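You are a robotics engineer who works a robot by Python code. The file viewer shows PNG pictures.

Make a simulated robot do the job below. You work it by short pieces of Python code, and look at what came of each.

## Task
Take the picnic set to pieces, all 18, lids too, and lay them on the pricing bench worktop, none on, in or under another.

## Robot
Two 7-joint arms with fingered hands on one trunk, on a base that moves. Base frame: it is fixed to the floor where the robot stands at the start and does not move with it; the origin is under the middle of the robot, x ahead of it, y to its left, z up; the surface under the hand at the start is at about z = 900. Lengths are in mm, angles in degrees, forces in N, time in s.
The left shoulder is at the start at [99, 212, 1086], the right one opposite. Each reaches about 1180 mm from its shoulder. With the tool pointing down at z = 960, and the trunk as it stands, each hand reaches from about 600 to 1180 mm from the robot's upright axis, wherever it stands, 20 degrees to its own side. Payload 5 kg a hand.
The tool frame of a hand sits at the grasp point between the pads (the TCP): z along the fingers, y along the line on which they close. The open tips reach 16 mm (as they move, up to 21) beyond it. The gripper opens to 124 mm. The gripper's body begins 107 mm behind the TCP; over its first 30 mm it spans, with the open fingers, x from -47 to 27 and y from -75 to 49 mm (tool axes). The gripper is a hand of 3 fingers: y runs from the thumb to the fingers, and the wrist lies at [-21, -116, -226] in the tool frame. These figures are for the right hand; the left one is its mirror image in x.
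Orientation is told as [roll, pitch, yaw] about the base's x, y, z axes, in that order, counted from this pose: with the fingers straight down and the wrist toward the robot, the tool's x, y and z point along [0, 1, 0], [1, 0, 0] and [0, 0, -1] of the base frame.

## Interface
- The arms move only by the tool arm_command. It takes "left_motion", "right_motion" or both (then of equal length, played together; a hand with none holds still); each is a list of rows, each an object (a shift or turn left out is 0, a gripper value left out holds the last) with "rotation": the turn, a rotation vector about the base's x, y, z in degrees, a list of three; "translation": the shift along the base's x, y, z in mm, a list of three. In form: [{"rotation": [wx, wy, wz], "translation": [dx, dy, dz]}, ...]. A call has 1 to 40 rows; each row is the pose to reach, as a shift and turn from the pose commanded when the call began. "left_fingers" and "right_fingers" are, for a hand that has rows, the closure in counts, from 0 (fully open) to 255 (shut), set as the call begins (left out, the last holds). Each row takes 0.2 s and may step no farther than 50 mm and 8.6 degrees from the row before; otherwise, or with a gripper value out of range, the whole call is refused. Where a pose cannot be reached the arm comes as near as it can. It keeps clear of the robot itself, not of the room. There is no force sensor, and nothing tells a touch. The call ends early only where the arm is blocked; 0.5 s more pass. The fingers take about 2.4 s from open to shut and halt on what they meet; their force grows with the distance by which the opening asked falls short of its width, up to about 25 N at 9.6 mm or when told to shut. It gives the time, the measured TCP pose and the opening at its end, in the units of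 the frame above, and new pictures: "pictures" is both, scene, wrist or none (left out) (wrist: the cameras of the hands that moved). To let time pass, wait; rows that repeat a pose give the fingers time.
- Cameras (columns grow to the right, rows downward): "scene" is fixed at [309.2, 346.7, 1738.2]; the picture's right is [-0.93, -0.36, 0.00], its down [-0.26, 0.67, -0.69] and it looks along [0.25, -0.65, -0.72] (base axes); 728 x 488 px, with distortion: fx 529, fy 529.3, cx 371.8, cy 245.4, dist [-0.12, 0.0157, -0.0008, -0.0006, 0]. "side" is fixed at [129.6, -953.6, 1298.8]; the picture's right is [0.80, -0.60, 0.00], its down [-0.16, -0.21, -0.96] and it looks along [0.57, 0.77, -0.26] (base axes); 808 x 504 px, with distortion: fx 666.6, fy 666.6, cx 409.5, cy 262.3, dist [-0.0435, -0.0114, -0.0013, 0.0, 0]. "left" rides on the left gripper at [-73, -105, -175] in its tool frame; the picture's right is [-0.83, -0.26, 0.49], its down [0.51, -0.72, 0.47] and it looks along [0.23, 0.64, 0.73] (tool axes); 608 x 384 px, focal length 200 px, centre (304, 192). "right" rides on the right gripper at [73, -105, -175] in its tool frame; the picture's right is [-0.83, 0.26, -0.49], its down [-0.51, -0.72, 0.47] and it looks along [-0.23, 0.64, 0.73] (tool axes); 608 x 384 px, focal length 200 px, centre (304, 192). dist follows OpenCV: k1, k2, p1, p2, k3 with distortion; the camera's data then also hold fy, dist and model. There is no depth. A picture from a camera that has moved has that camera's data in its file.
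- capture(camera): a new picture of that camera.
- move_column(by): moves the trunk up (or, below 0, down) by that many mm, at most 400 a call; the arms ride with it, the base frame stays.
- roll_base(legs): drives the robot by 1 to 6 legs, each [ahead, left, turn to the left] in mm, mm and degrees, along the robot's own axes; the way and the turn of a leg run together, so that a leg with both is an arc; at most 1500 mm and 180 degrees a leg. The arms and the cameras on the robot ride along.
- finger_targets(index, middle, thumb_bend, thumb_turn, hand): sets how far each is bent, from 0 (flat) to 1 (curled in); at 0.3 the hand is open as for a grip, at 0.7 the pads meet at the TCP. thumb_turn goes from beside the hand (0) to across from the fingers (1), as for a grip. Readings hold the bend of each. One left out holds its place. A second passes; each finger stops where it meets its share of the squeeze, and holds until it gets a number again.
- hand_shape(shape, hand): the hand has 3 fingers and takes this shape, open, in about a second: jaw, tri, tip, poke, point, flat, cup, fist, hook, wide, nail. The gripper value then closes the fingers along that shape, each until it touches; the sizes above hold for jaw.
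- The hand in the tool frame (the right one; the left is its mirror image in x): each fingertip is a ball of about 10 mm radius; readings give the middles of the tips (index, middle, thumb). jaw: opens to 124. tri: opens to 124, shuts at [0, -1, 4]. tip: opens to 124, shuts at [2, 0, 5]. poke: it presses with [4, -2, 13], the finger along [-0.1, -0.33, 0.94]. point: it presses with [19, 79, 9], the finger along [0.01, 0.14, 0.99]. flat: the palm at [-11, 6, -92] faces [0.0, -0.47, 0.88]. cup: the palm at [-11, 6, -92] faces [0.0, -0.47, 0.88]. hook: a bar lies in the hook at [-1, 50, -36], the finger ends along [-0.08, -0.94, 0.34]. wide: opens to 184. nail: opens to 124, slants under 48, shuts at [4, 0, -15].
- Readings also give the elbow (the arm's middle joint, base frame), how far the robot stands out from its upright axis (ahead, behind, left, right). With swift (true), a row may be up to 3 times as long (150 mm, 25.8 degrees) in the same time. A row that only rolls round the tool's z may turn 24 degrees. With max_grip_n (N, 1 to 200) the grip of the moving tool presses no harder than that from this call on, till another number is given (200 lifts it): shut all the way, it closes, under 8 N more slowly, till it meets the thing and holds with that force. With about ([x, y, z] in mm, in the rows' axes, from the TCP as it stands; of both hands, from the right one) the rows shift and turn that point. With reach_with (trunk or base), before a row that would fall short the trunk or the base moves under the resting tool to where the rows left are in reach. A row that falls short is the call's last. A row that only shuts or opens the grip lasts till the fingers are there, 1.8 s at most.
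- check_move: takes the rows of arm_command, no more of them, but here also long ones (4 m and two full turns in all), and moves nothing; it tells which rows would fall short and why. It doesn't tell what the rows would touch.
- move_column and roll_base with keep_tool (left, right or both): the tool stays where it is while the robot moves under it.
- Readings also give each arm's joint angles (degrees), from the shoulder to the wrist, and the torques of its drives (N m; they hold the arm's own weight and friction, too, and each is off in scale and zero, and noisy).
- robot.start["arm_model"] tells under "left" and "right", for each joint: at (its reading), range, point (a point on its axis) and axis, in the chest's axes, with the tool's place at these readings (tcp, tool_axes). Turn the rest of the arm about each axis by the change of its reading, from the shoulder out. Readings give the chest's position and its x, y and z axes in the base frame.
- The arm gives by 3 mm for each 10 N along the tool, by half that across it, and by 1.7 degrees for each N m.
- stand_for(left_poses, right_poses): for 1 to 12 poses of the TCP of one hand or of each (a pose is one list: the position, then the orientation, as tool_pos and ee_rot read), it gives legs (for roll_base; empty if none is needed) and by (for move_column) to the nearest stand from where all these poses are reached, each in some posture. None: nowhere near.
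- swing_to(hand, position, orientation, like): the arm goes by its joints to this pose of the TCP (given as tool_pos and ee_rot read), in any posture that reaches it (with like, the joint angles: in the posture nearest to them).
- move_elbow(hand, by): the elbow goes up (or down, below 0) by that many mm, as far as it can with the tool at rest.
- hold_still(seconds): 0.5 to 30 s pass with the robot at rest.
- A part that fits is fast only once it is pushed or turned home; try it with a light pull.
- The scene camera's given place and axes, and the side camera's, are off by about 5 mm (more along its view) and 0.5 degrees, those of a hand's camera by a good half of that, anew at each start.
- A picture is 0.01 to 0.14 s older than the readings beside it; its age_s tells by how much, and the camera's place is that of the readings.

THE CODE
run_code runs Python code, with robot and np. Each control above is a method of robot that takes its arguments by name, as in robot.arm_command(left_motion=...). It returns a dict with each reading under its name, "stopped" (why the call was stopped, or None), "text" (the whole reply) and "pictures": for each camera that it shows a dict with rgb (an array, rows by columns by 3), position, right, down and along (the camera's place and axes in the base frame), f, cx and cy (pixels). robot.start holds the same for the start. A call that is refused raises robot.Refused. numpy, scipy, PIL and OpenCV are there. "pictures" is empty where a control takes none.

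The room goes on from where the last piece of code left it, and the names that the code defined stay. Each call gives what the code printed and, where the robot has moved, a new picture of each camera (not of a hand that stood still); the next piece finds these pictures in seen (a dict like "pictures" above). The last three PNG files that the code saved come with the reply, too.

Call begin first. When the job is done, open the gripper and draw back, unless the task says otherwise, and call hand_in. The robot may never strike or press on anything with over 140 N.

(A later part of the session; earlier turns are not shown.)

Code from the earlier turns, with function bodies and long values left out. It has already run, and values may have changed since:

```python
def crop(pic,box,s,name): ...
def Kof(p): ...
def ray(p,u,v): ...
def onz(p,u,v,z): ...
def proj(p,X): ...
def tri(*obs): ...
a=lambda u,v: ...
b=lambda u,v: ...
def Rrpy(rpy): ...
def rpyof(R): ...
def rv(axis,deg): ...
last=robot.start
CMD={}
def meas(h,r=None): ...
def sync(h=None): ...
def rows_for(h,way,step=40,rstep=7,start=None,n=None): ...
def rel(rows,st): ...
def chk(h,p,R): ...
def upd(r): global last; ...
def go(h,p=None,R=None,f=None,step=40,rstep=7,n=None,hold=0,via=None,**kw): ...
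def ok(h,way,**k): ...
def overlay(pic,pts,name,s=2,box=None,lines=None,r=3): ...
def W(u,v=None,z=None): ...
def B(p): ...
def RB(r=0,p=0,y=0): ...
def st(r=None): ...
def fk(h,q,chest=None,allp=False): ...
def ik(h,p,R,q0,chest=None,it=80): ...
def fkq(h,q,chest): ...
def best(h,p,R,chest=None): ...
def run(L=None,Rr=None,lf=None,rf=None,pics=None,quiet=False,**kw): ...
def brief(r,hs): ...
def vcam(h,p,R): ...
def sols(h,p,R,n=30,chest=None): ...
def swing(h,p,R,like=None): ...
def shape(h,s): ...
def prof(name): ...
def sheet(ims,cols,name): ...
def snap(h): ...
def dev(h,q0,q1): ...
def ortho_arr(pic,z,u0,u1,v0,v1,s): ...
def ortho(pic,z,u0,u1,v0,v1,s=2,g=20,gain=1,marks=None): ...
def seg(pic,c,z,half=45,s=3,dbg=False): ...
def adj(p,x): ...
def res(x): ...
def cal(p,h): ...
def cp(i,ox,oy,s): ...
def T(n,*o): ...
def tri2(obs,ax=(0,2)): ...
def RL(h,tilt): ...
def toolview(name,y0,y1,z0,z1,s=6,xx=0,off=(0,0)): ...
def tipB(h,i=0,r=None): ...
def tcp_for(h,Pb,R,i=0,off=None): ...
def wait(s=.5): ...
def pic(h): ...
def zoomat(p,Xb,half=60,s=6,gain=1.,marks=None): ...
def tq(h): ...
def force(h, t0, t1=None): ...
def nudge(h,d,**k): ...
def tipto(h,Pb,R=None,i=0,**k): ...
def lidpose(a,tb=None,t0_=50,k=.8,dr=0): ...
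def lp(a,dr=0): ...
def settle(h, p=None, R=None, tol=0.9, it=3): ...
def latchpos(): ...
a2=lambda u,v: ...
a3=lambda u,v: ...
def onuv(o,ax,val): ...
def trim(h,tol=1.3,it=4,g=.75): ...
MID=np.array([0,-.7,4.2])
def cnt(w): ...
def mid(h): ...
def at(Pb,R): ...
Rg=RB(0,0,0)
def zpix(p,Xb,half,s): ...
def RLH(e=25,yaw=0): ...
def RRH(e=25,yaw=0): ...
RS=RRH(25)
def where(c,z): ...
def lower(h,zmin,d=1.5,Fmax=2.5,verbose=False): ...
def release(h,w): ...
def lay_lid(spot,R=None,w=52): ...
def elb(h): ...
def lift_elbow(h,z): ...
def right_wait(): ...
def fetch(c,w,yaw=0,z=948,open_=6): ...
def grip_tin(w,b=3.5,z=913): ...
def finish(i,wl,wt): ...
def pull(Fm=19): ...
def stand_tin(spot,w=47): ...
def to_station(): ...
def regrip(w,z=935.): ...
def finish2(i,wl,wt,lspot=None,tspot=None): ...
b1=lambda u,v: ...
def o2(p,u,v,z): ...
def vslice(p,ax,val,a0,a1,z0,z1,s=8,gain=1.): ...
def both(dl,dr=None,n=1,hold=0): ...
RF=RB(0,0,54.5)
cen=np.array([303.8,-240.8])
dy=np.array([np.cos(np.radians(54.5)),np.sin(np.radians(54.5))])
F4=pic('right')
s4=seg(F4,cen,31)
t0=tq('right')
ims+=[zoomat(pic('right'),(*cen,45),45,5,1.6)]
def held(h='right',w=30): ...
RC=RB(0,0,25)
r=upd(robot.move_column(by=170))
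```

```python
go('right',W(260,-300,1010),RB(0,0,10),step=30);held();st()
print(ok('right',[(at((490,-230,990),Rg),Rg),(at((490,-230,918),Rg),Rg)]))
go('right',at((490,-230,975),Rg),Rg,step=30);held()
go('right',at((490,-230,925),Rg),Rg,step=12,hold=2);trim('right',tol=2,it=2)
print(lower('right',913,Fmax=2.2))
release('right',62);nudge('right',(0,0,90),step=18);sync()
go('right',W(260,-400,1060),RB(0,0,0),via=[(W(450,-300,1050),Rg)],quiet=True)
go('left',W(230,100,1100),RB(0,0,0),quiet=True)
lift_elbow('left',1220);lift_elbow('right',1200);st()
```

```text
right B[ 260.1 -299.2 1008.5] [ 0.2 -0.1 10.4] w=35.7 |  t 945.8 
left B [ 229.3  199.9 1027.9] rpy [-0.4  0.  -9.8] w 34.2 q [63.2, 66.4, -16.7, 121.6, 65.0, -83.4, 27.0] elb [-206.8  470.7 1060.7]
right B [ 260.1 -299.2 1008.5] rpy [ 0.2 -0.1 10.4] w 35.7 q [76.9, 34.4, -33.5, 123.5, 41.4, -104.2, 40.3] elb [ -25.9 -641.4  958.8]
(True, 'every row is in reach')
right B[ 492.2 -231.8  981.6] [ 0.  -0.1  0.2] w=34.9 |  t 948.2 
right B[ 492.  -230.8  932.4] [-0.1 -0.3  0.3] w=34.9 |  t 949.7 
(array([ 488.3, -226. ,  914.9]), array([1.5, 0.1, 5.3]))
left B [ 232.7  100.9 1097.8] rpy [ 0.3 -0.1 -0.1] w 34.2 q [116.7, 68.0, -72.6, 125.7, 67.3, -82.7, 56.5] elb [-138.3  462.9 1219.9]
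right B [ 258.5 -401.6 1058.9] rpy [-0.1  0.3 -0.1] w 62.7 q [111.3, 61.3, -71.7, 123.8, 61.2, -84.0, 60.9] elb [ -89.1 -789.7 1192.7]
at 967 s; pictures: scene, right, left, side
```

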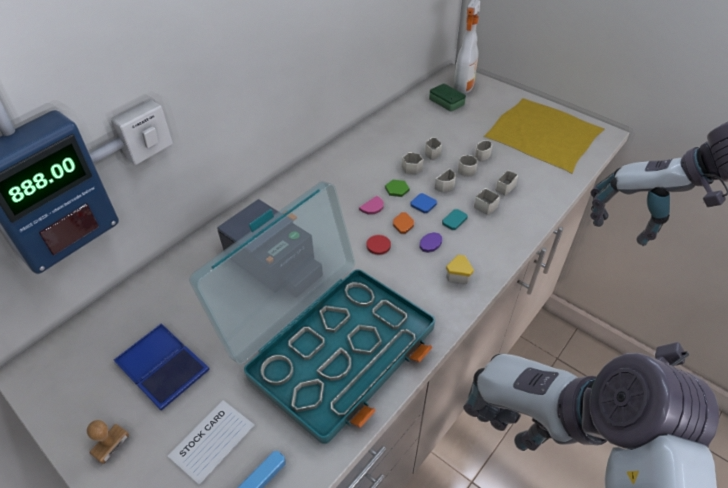

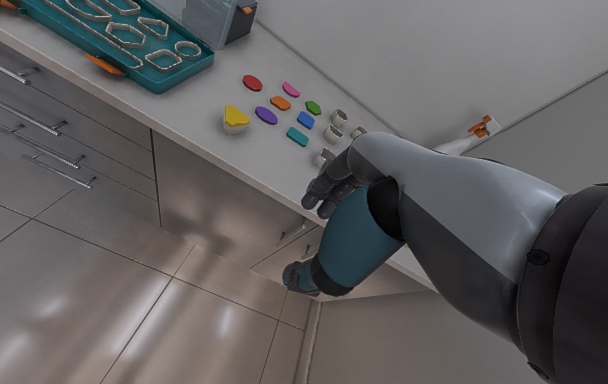

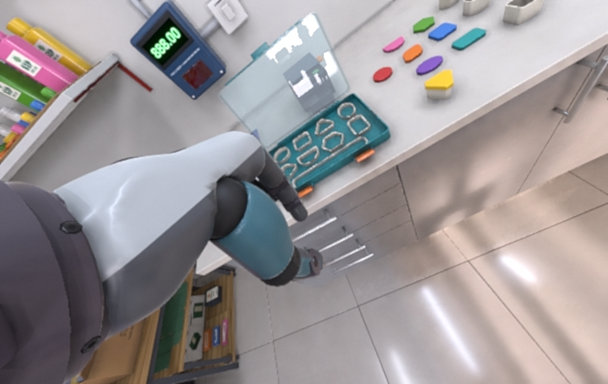

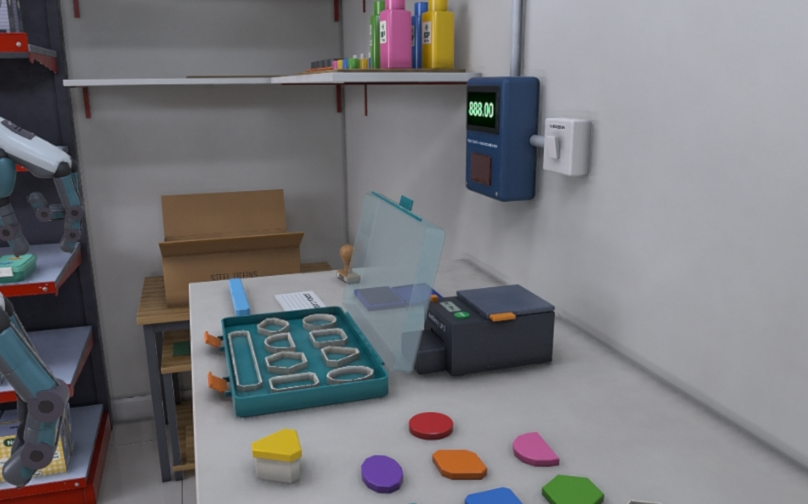

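```python
import inspect
print(st())
```

```text
left B [ 232.7  100.9 1097.8] rpy [ 0.3 -0.1 -0.1] w 34.2 q [116.7, 68.0, -72.6, 125.7, 67.3, -82.7, 56.5] elb [-138.3  462.9 1219.9]
right B [ 258.5 -401.6 1058.9] rpy [-0.1  0.3 -0.1] w 62.7 q [111.3, 61.3, -71.7, 123.8, 61.2, -84.0, 60.9] elb [ -89.1 -789.7 1192.7]
None
at 967 s; pictures: none, as the robot has not moved
```

```python
print({k:v for k,v in last.items() if k not in('pictures','text')})
r=upd(robot.roll_base(legs=[[270,0,0]]));print(r['stopped']);wait(1);sync();shape('right','tip');sync();st()
print(last['text'])
```

```text
{'stopped': None, 't': 966.7, 'left_tool_pos': [252.6, 22.7, 1097.8], 'left_ee_rot': [0.3, -0.1, -18.4], 'left_width': 34.2, 'left_shape': 'tip', 'left_bend': [0.57, 0.93, 0.59, 1.0], 'left_fingertips': [[-1.4, 28.1, 6.6], [12.3, -4.0, -57.1], [-0.6, -29.2, 3.3]], 'left_joint angles': [116.7, 68.0, -72.6, 125.7, 67.3, -82.7, 56.5], 'left_joint torques': [41.13, 0.62, 18.07, -4.21, -0.93, 1.11, -0.07], 'left_elbow': [14.0, 482.9, 1219.9], 'right_tool_pos': [119.3, -462.4, 1058.9], 'right_ee_rot': [-0.1, 0.3, -18.4], 'right_width': 62.7, 'right_shape': 'jaw', 'right_bend': [0.49, 0.5, 0.5, 1.0], 'right_fingertips': [[9.1, 41.3, 5.1], [-15.1, 41.3, 5.3], [-0.1, -43.2, 3.8]], 'right_joint angles': [111.3, 61.3, -71.7, 123.8, 61.2, -84.0, 60.9], 'right_joint torques': [29.79, 1.67, 15.68, 0.18, -0.99, 1.15, 0.31], 'right_elbow': [-332.6, -721.8, 1192.7], 'trunk travel left (down, up)': [-411.0, 153.0], 'robot x, y, heading': [-456.2, -33.7, -18.1], 'stands out': [767.0, 267.0, 728.0, 700.0], 'chest position': [-402.1, -52.8, 1226.5], 'chest axes': [[0.8319, -0.2723, -0.4835], [0.3111, 0.9504, 0.0], [0.4595, -0.1504, 0.8754]]}
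None
left B [ 501.3  102.2 1097.4] rpy [ 0.3 -0.1 -0.1] w 34.2 q [116.7, 68.0, -72.6, 125.7, 67.3, -82.7, 56.5] elb [ 129.8  469.7 1219.1]
right B [ 529.4 -401.4 1058.6] rpy [-0.1  0.3 -0.1] w 109.6 q [111.3, 61.3, -71.7, 123.8, 61.2, -84.0, 60.9] elb [ 183.4 -788.4 1191.5]
t: 971.1
left_tool_pos: [508.0, -60.4, 1097.4]
left_ee_rot: [0.3, -0.1, -18.4]
left_width: 34.2
left_shape: tip
left_bend: [0.57, 0.93, 0.59, 1.0]
left_fingertips: [[-1.4, 28.1, 6.6], [12.3, -4.0, -57.1], [-0.6, -29.2, 3.3]]
left_joint angles: [116.7, 68.0, -72.6, 125.7, 67.3, -82.7, 56.5]
left_joint torques: [40.67, -0.37, 18.78, -4.66, -0.93, 1.12, -0.17]
left_elbow: [270.7, 405.2, 1219.1]
right_tool_pos: [376.6, -547.3, 1058.6]
right_ee_rot: [-0.1, 0.3, -18.4]
right_width: 109.6
right_shape: tip
right_bend: [0.32, 0.92, 0.34, 0.98]
right_fingertips: [[-0.3, 69.2, 3.3], [-13.1, -4.1, -55.5], [0.9, -71.0, 2.3]]
right_joint angles: [111.3, 61.3, -71.7, 123.8, 61.2, -84.0, 60.9]
right_joint torques: [30.66, 1.69, 15.5, -0.31, -0.88, 1.13, 0.33]
right_elbow: [-73.4, -806.1, 1191.5]
trunk travel left (down, up): [-411.0, 152.0]
robot x, y, heading: [-204.2, -117.8, -17.9]
stands out: [764.0, 267.0, 728.0, 700.0]
chest position: [-148.2, -135.9, 1227.0]
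chest axes: [[0.8323, -0.2712, -0.4835], [0.3098, 0.9508, 0.0], [0.4597, -0.1498, 0.8754]]
at 971 s; pictures: scene, right, left, side
```

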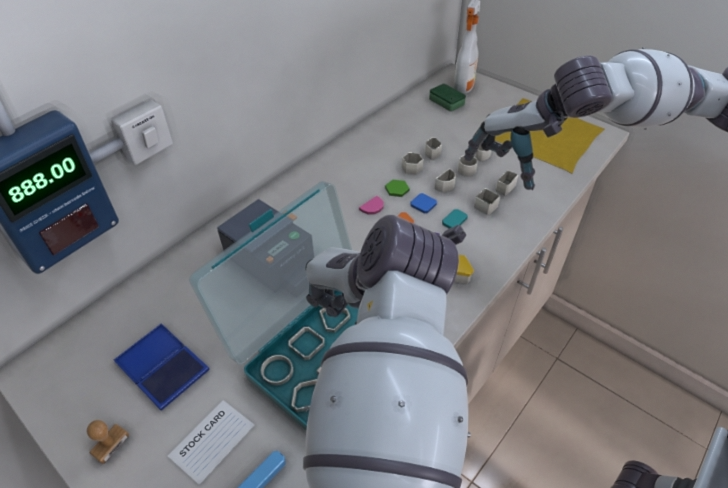

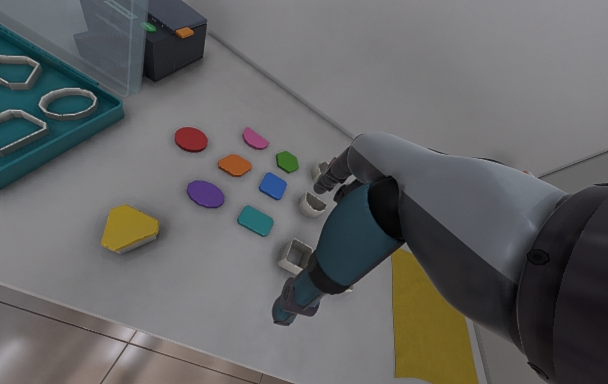

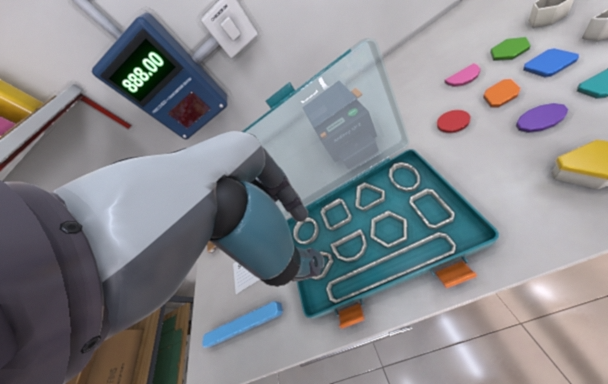

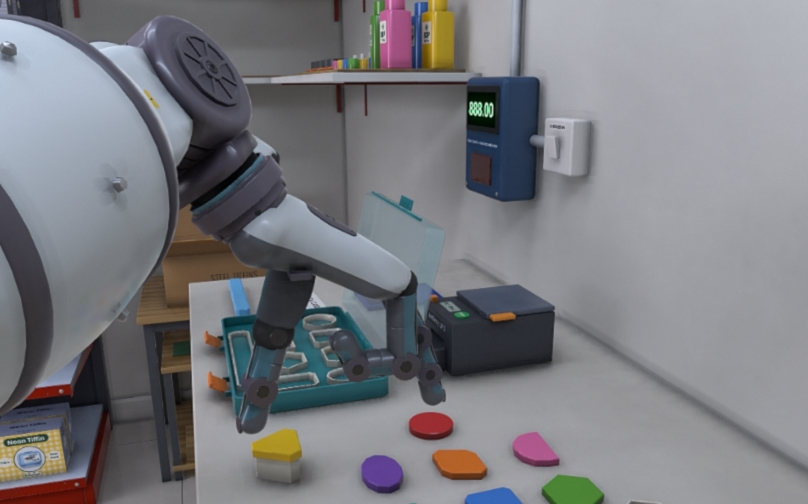

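```python
print(Rg,RS,MID)
go('right',f=cnt(56),quiet=True,hold=2)
way=[(at((500,-380,1040),CMD['right'][1]),CMD['right'][1]),(at((485,-330,1010),RS),RS)]
print(ok('right',way))
```

```text
[[ 0.3  0.9  0. ]
 [ 0.9 -0.3  0. ]
 [ 0.   0.  -1. ]] [[ 0.1  0.9  0.3]
 [ 0.4 -0.3  0.9]
 [ 0.9  0.  -0.4]] [ 0.  -0.7  4.2]
(True, 'every row is in reach')
at 975 s; pictures: scene, right, side
```

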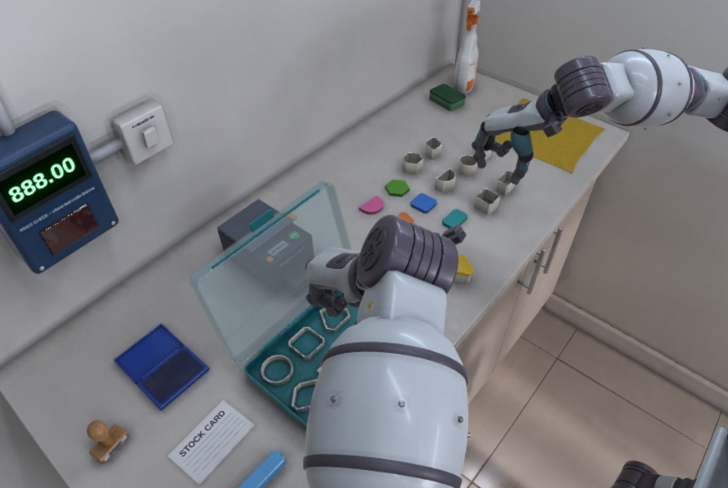

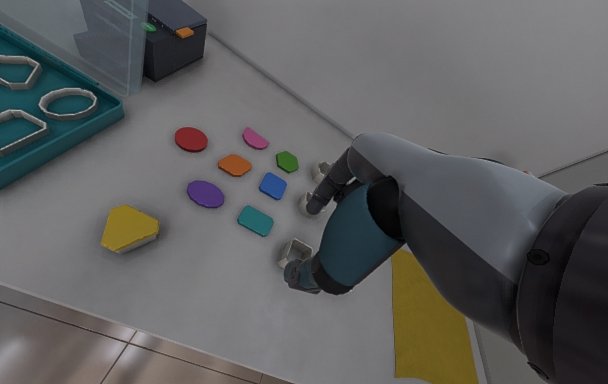

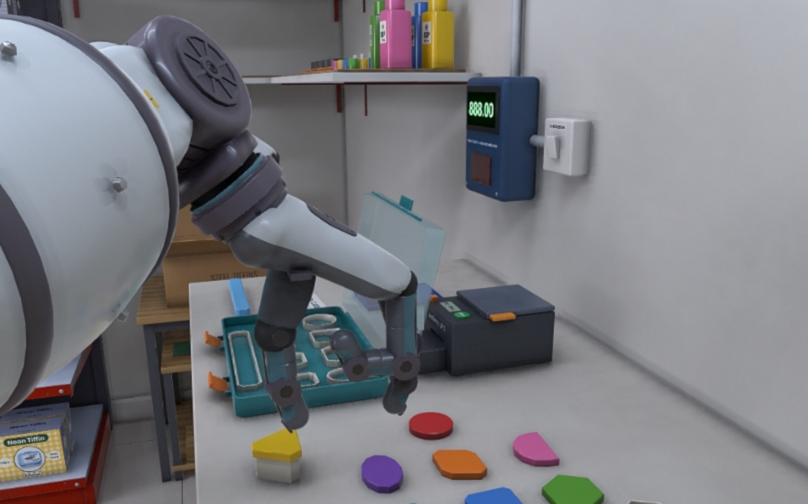

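```python
go('right',at((485,-340,1030),RS),RS,quiet=True,hold=1);st()
lift_elbow('right',1170)
go('right',at((485,-335,975),RS),RS,quiet=True,hold=1,step=20)
go('left',at((489,-227,985),Rg),Rg,via=[(at((490,-200,1070),Rg),Rg)],f=cnt(58),quiet=True,hold=2,step=35);trim('left');st()
pl,pr=pic('left'),pic('right')
print(where((489,-227),934))
ims=[ortho(pl,936.5,440,540,-277,-177,s=5,g=10),ortho(pr,936.5,440,540,-277,-177,s=5,g=10)]
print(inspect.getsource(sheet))
sheet(ims)
```

```text
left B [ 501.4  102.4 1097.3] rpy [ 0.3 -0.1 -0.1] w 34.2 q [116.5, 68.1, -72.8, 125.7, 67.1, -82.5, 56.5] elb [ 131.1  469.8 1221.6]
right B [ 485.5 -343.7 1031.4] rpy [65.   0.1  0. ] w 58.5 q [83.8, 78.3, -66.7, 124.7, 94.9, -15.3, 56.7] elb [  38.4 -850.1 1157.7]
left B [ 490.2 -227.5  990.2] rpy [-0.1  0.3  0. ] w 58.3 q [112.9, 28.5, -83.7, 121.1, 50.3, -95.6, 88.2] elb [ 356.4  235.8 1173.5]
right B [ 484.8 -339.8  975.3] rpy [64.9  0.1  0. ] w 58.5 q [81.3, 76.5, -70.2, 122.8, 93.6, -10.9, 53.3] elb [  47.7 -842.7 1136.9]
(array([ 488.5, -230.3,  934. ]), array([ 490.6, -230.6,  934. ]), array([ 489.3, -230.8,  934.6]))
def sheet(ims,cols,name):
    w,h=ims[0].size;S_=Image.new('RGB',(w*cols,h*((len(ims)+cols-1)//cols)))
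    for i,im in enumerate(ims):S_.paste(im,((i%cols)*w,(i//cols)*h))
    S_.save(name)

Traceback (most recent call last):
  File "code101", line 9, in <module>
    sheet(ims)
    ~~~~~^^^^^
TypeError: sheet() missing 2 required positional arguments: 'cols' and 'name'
at 983 s; pictures: scene, right, left, side
```

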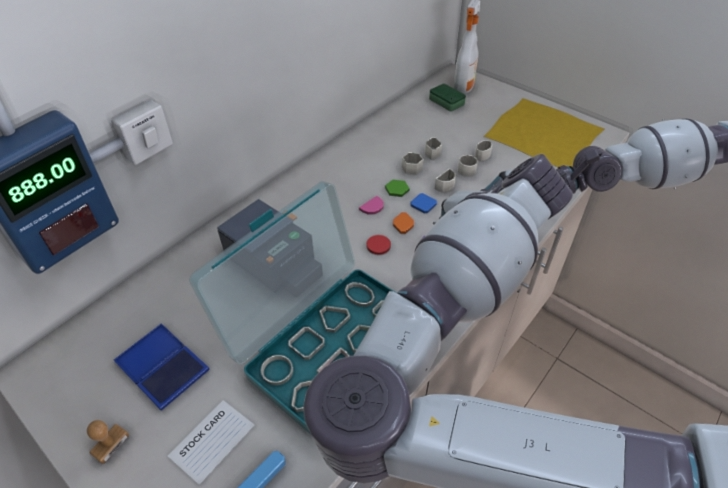

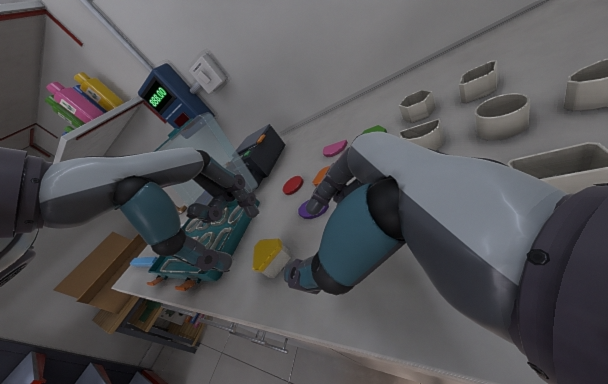

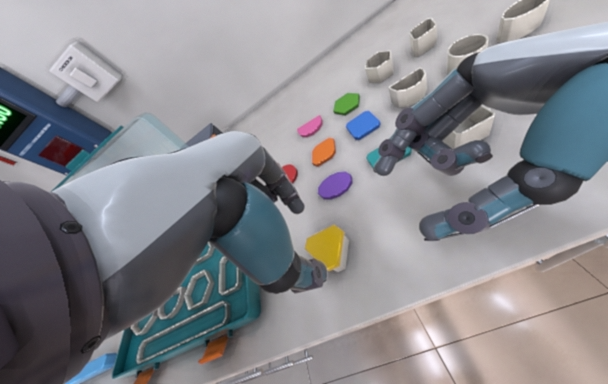

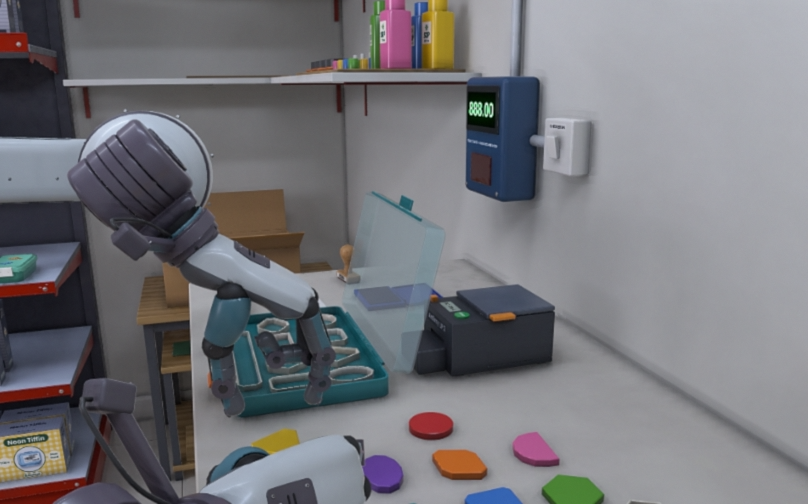

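```python
sheet(ims,2,'a.png')
```

```text
at 983 s; pictures: a.png
```

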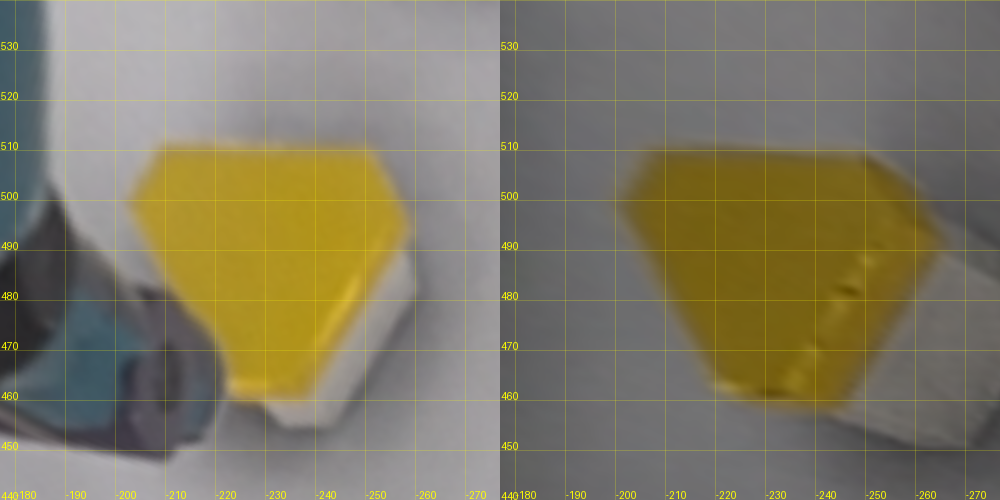

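```python
go('left',at((487,-229,950),Rg),Rg,step=15,quiet=True,hold=2);trim('left')
t0=tq('left')
go('left',at((487,-229,934),Rg),Rg,step=8,quiet=True,hold=2);print(trim('left',tol=1.0),mid('left'),force('left',t0),tipB('left',0),tipB('left',2))
pl,pr=pic('left'),pic('right')
sheet([zoomat(pl,(487,-229,930),50,5,1.),zoomat(pr,(487,-229,930),50,5,1.5),ortho(pl,936.5,440,540,-277,-177,s=5,g=10,marks=[tipB('left',0),tipB('left',2)]),ortho(pr,936.5,440,540,-277,-177,s=5,g=10,marks=[tipB('left',0),tipB('left',2)])],2,'a.png')
```

```text
[-0.2 -0.2  0.6] [ 487.4 -229.3  933.9] [ 0.1 -0.4 -0.4] [ 527.7 -229.   933.1] [ 447.1 -229.6  934.7]
at 986 s; pictures: scene, left, side, a.png
```

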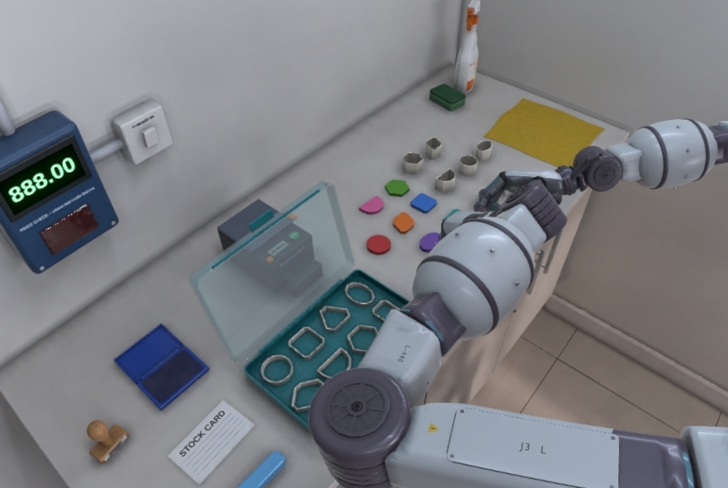

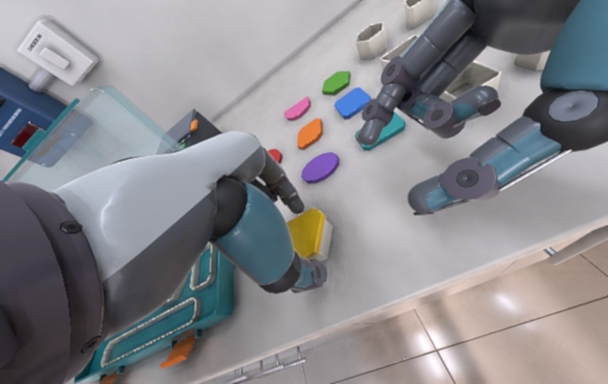

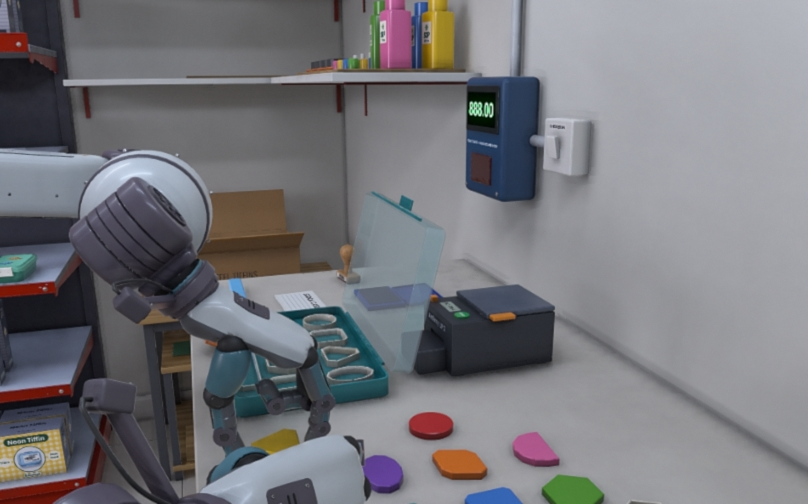

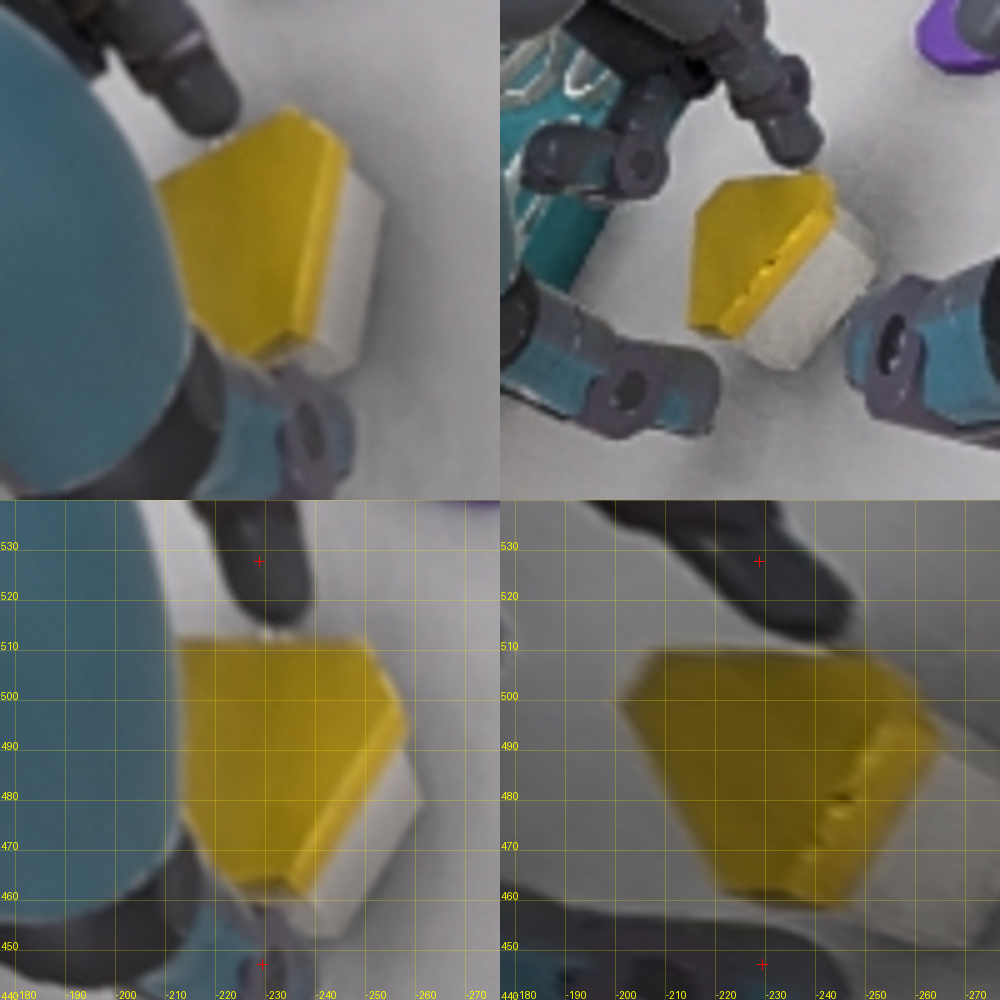

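```python
nudge('left',(0,0.8,0),hold=1)
go('left',f=255,hold=3,quiet=True,max_grip_n=14);print(mid('left'),last['left_width'],tipB('left',0),tipB('left',2))
go('right',at((485,-330,945),RS),RS,quiet=True,step=15,hold=1);lift_elbow('right',1150)
m=mid('left')
go('right',at((m[0],m[1]-55,916),RS),RS,f=cnt(45+9),step=20,hold=2,quiet=True,max_grip_n=18);print(trim('right'));st()
pl,pr=pic('left'),pic('right')
sheet([zoomat(pl,(487,-229,930),50,5,1.),zoomat(pr,(487,-229,930),50,5,1.5),ortho(pl,936.5,440,540,-277,-177,s=5,g=10,marks=[tipB('left',0),tipB('left',2)]),ortho(pr,915,440,540,-277,-177,s=5,g=10,gain=1.5,marks=[tipB('left',0),tipB('left',2)])],2,'a.png')
```

```text
[ 485.4 -228.6  934.5] 43.1 [ 517.  -229.5  933. ] [ 453.9 -227.7  936. ]
[ 0.3  0.1 -0.5]
left B [ 488.7 -228.3  938.5] rpy [ 0.2  0.  -0. ] w 43.2 q [109.7, 28.4, -87.6, 121.0, 44.9, -93.3, 90.0] elb [ 355.1  233.4 1151.7]
right B [ 488.1 -287.6  917.3] rpy [65.2 -0.2  0.2] w 55.9 q [75.0, 68.9, -70.0, 120.8, 58.6, -9.0, 82.2] elb [  80.5 -819.3 1086.1]
at 996 s; pictures: scene, right, left, side, a.png
```

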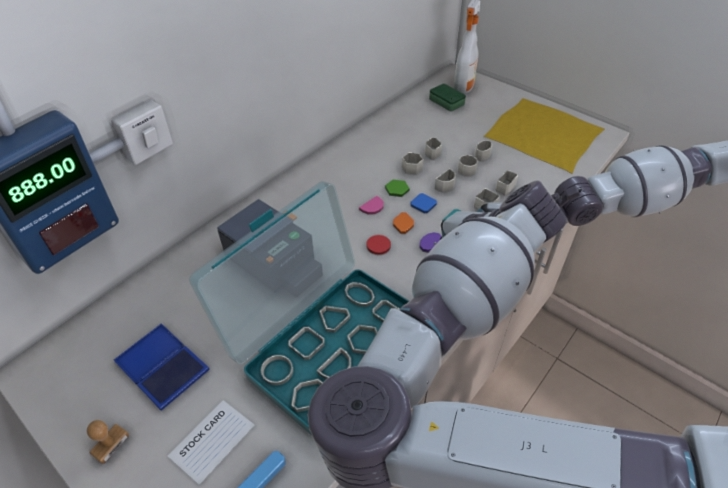

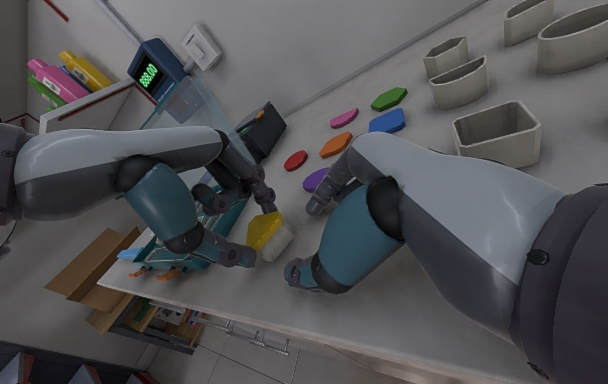

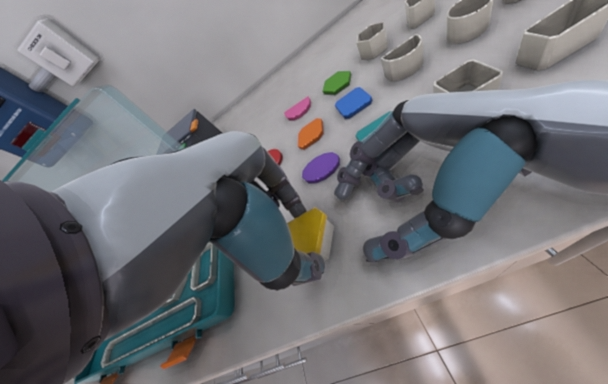

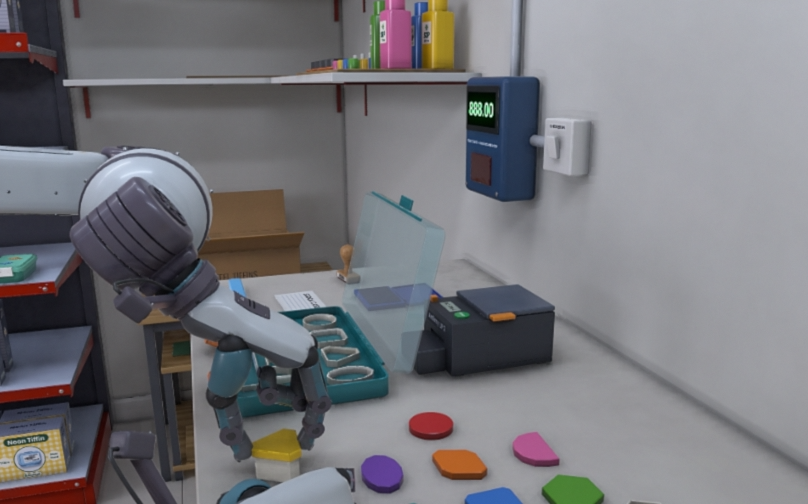

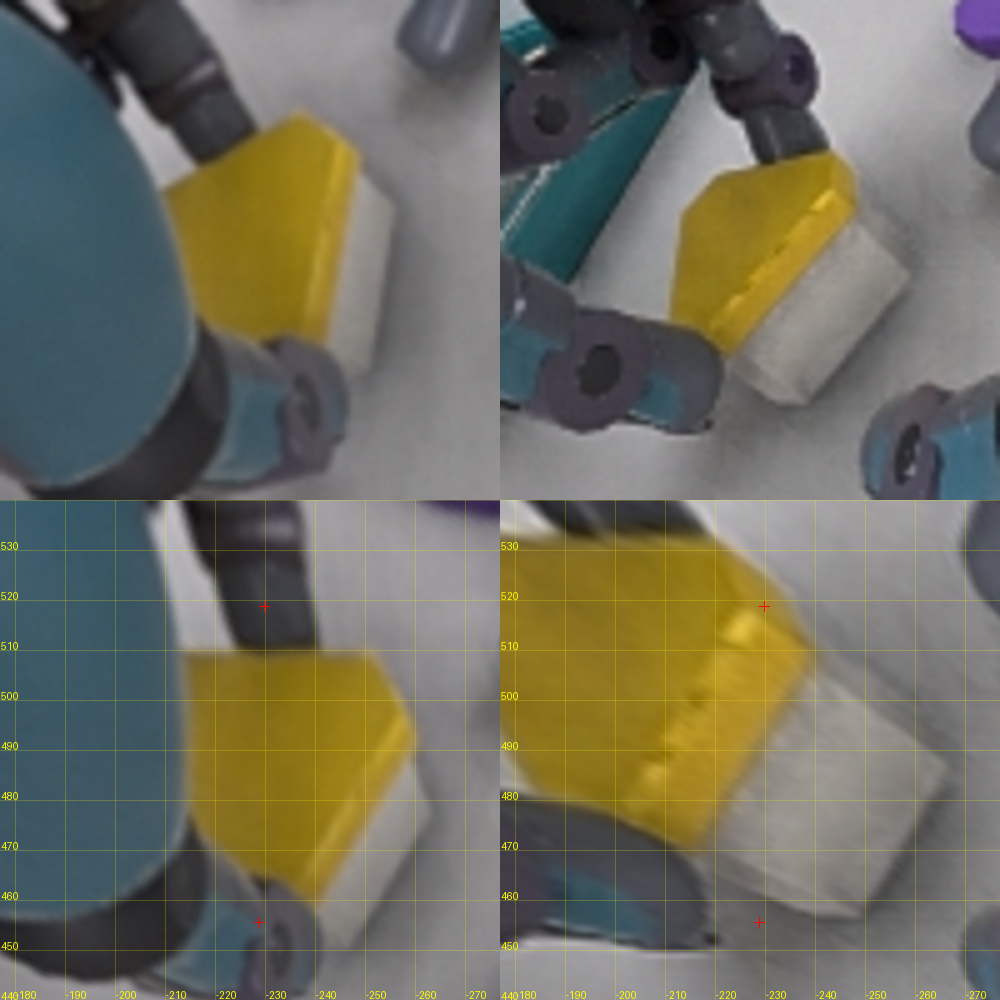

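```python
ims=grip_tin(45,b=1.5)
pl=pic('left')
ims+=[zoomat(pl,(487,-229,925),50,4,1.)]
sheet(ims,3,'a.png');print(tipB('right',0),tipB('right',2),tipB('left',0),tipB('left',2))
```

```text
around [ 1.1  0.3 -0.5] [ 487.7 -230.2  912.8] [-0.4 -3.6 -0.8] [ 486.2 -227.9  934.2]
tin held [ 486.7 -230.8  912.4] 35.0 42.2
[ 515.6 -229.9  912.2] [ 457.8 -231.6  912.7] [ 518.2 -230.6  933.1] [ 455.  -229.2  935.1]
at 1001 s; pictures: scene, right, side, a.png
```

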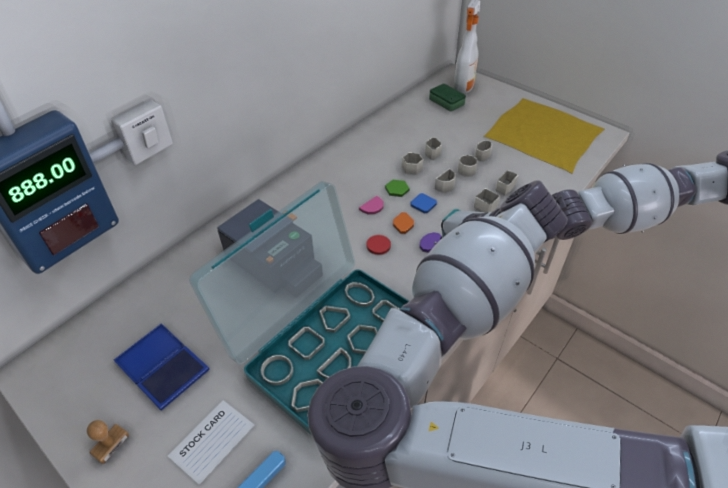

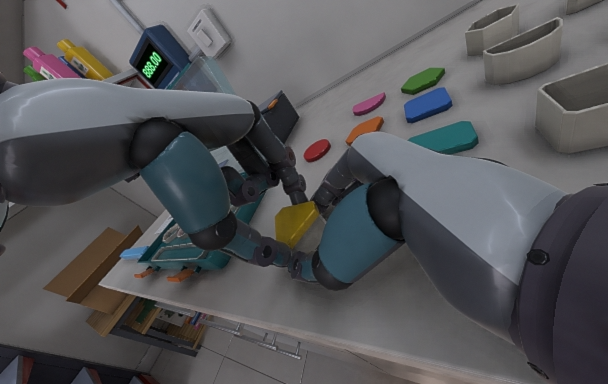

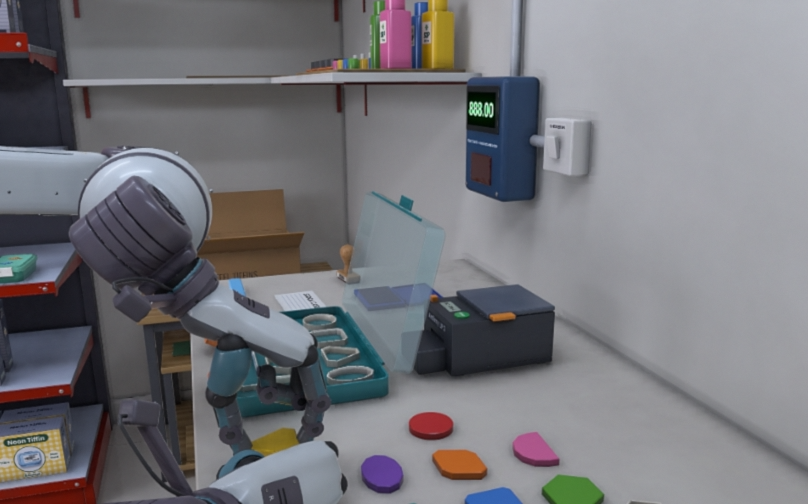

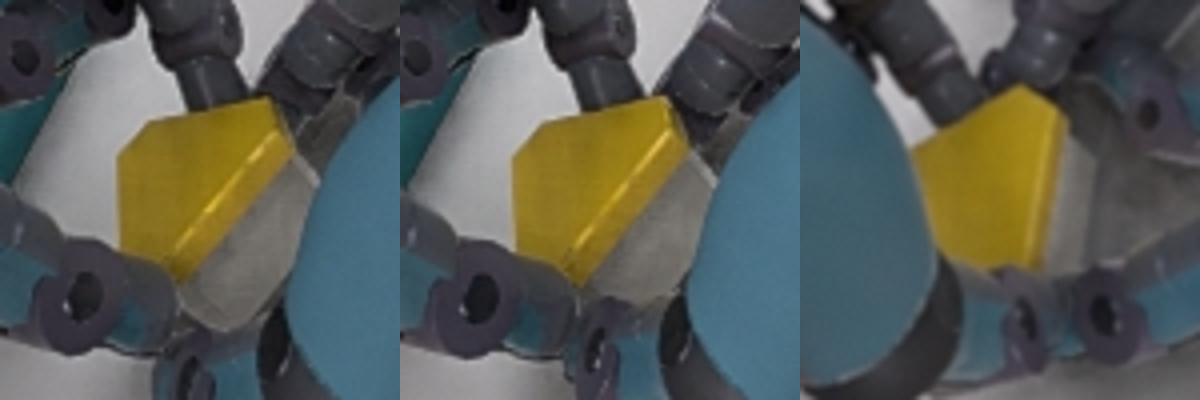

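```python
ims=pull()
pl=pic('left')
ims+=[zoomat(pl,mid('left'),50,4,1.)]
sheet(ims,3,'a.png');st()
```

```text
pull 0 1.3 [ 0.4 -1.6 -3.2] 40.5 35.3
  pull 1 2.5 [-0.3 -1.4 -5.7] 40.2 35.2
  pull 2 1.8 [ 0.4 -2.9 -8.6] 40.1 35.2
  pull 3 10.8 [ 1.3 -3.6 -3.8] 40.1 35.0
  pull 4 13.2 [ 1.9 -3.8 -4.3] 40.5 35.0
left B [ 489.3 -228.7 1003.1] rpy [-0.1  0.   0.1] w 42.8 q [113.6, 28.2, -83.0, 121.2, 51.2, -96.3, 88.3] elb [ 355.5  232.9 1182.6]
right B [ 487.6 -234.9  913.6] rpy [65.2 -0.3  0.2] w 35.0 q [67.6, 61.6, -60.8, 122.0, 46.0, -17.0, 91.2] elb [  99.7 -791.1 1029.3]
at 1005 s; pictures: scene, left, side, a.png
```

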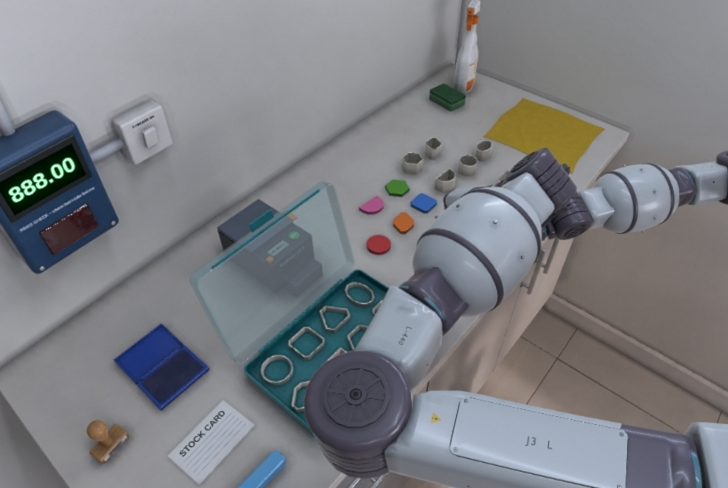

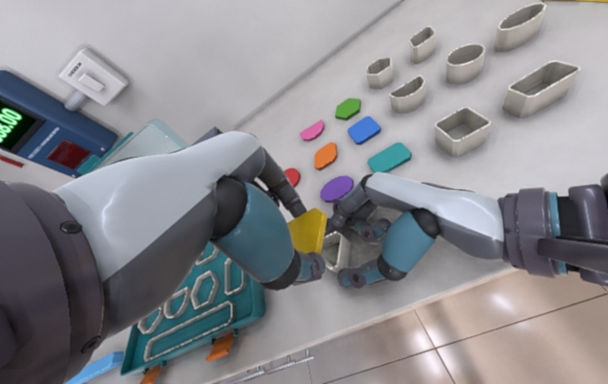

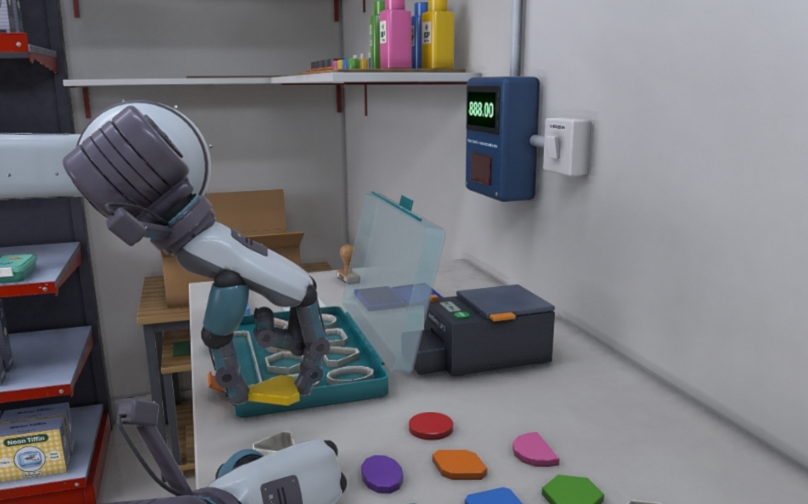

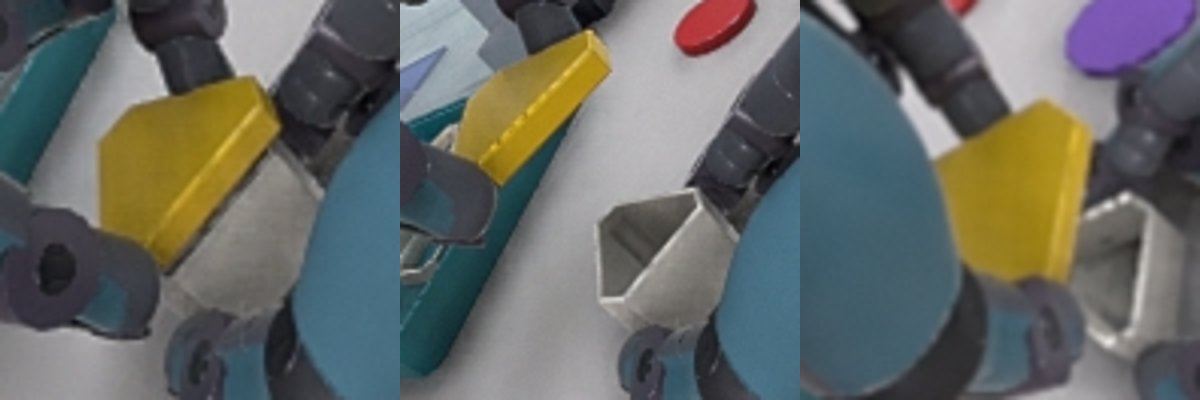

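```python
print(release('right',56))
nudge('right',(0,-52,22),step=15)
nudge('right',(0,-30,60),step=25)
lift_elbow('right',1130)
print(last['left_width'])
go('left',at((590,-190,985),Rg),Rg,step=18,quiet=True,hold=1)
print(last['left_width'])
pl,pr=pic('left'),pic('right')
sheet([zoomat(pl,mid('left'),60,4,1.),zoomat(pr,mid('left'),60,4,1.5)],2,'a.png');st()
```

```text
57.9
42.6
42.6
left B [ 590.4 -190.5  990.1] rpy [-0.1  0.1  0.1] w 42.6 q [113.0, 30.9, -83.1, 109.1, 50.6, -86.8, 76.9] elb [ 345.1  253.8 1175.8]
right B [ 489.3 -316.6  997.6] rpy [65.2 -0.3  0.2] w 57.8 q [88.4, 75.0, -75.8, 124.0, 80.2, -11.1, 68.9] elb [  63.6 -839.8 1145.2]
at 1011 s; pictures: scene, right, left, side, a.png
```

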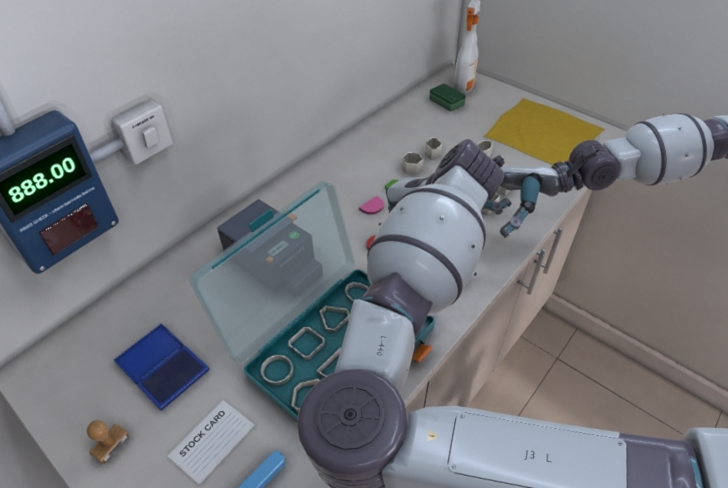

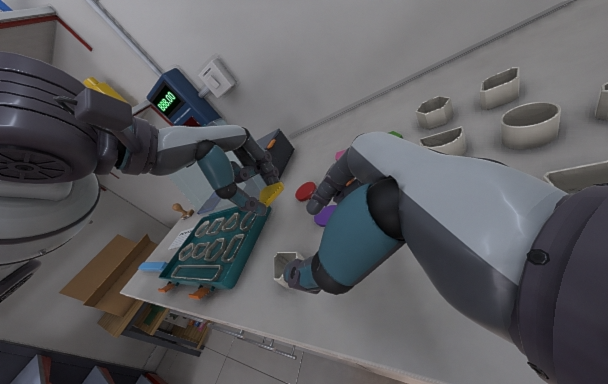

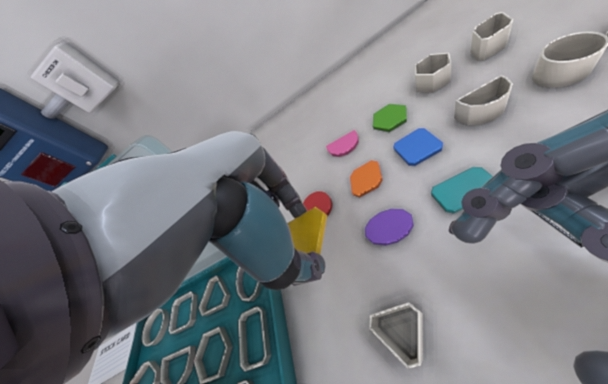

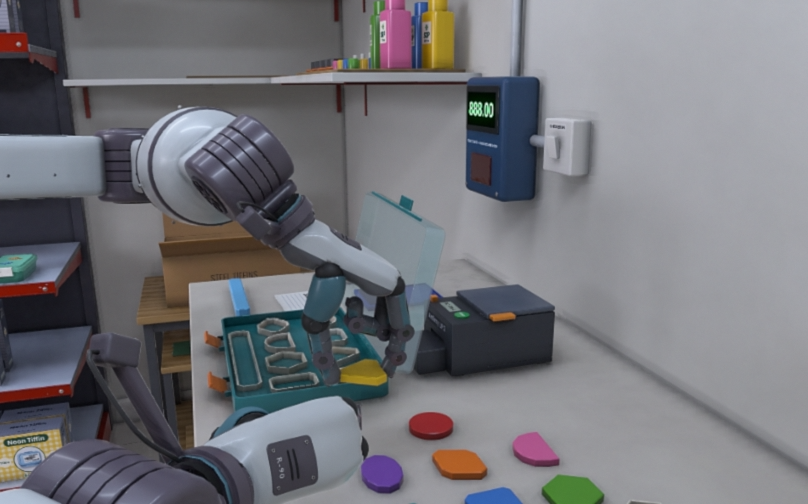

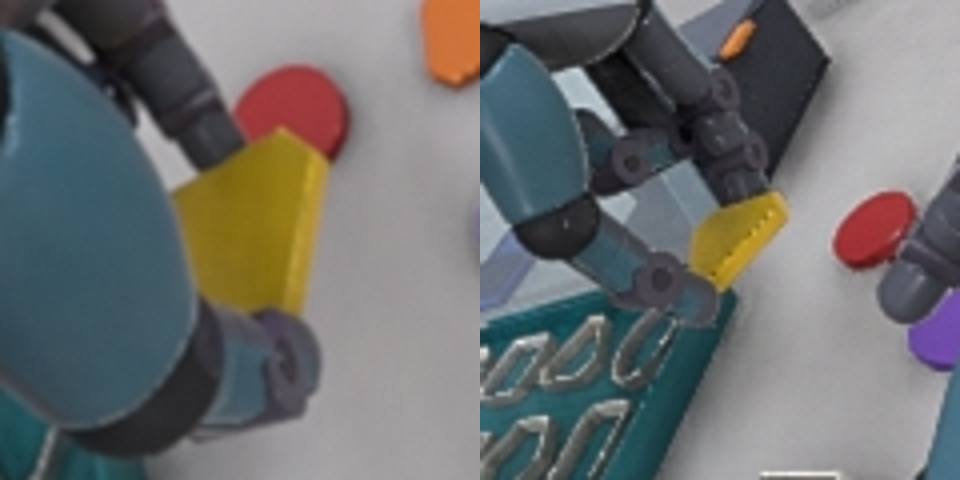

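```python
lay_lid((585,-190),Rg,w=48);sync('left')
pl,pr=pic('left'),pic('right')
sheet([zoomat(pl,(585,-190,905),60,4,1.),zoomat(pr,(585,-190,905),60,4,1.5)],2,'a.png');st()
```

```text
lid down [ 585.  -193.2  911.6] [0.7 0.5 3.7]
left B [ 585.3 -189.4  985.8] rpy [ 0.  -0.1  0.1] w 60.2 q [113.3, 31.2, -83.8, 110.3, 50.3, -86.8, 78.1] elb [ 345.5  257.6 1176.1]
right B [ 489.5 -316.3  997.6] rpy [65.2 -0.3  0.2] w 57.8 q [88.6, 75.1, -75.6, 124.1, 80.2, -11.3, 69.0] elb [  61.2 -840.2 1142.7]
at 1021 s; pictures: scene, left, side, a.png
```

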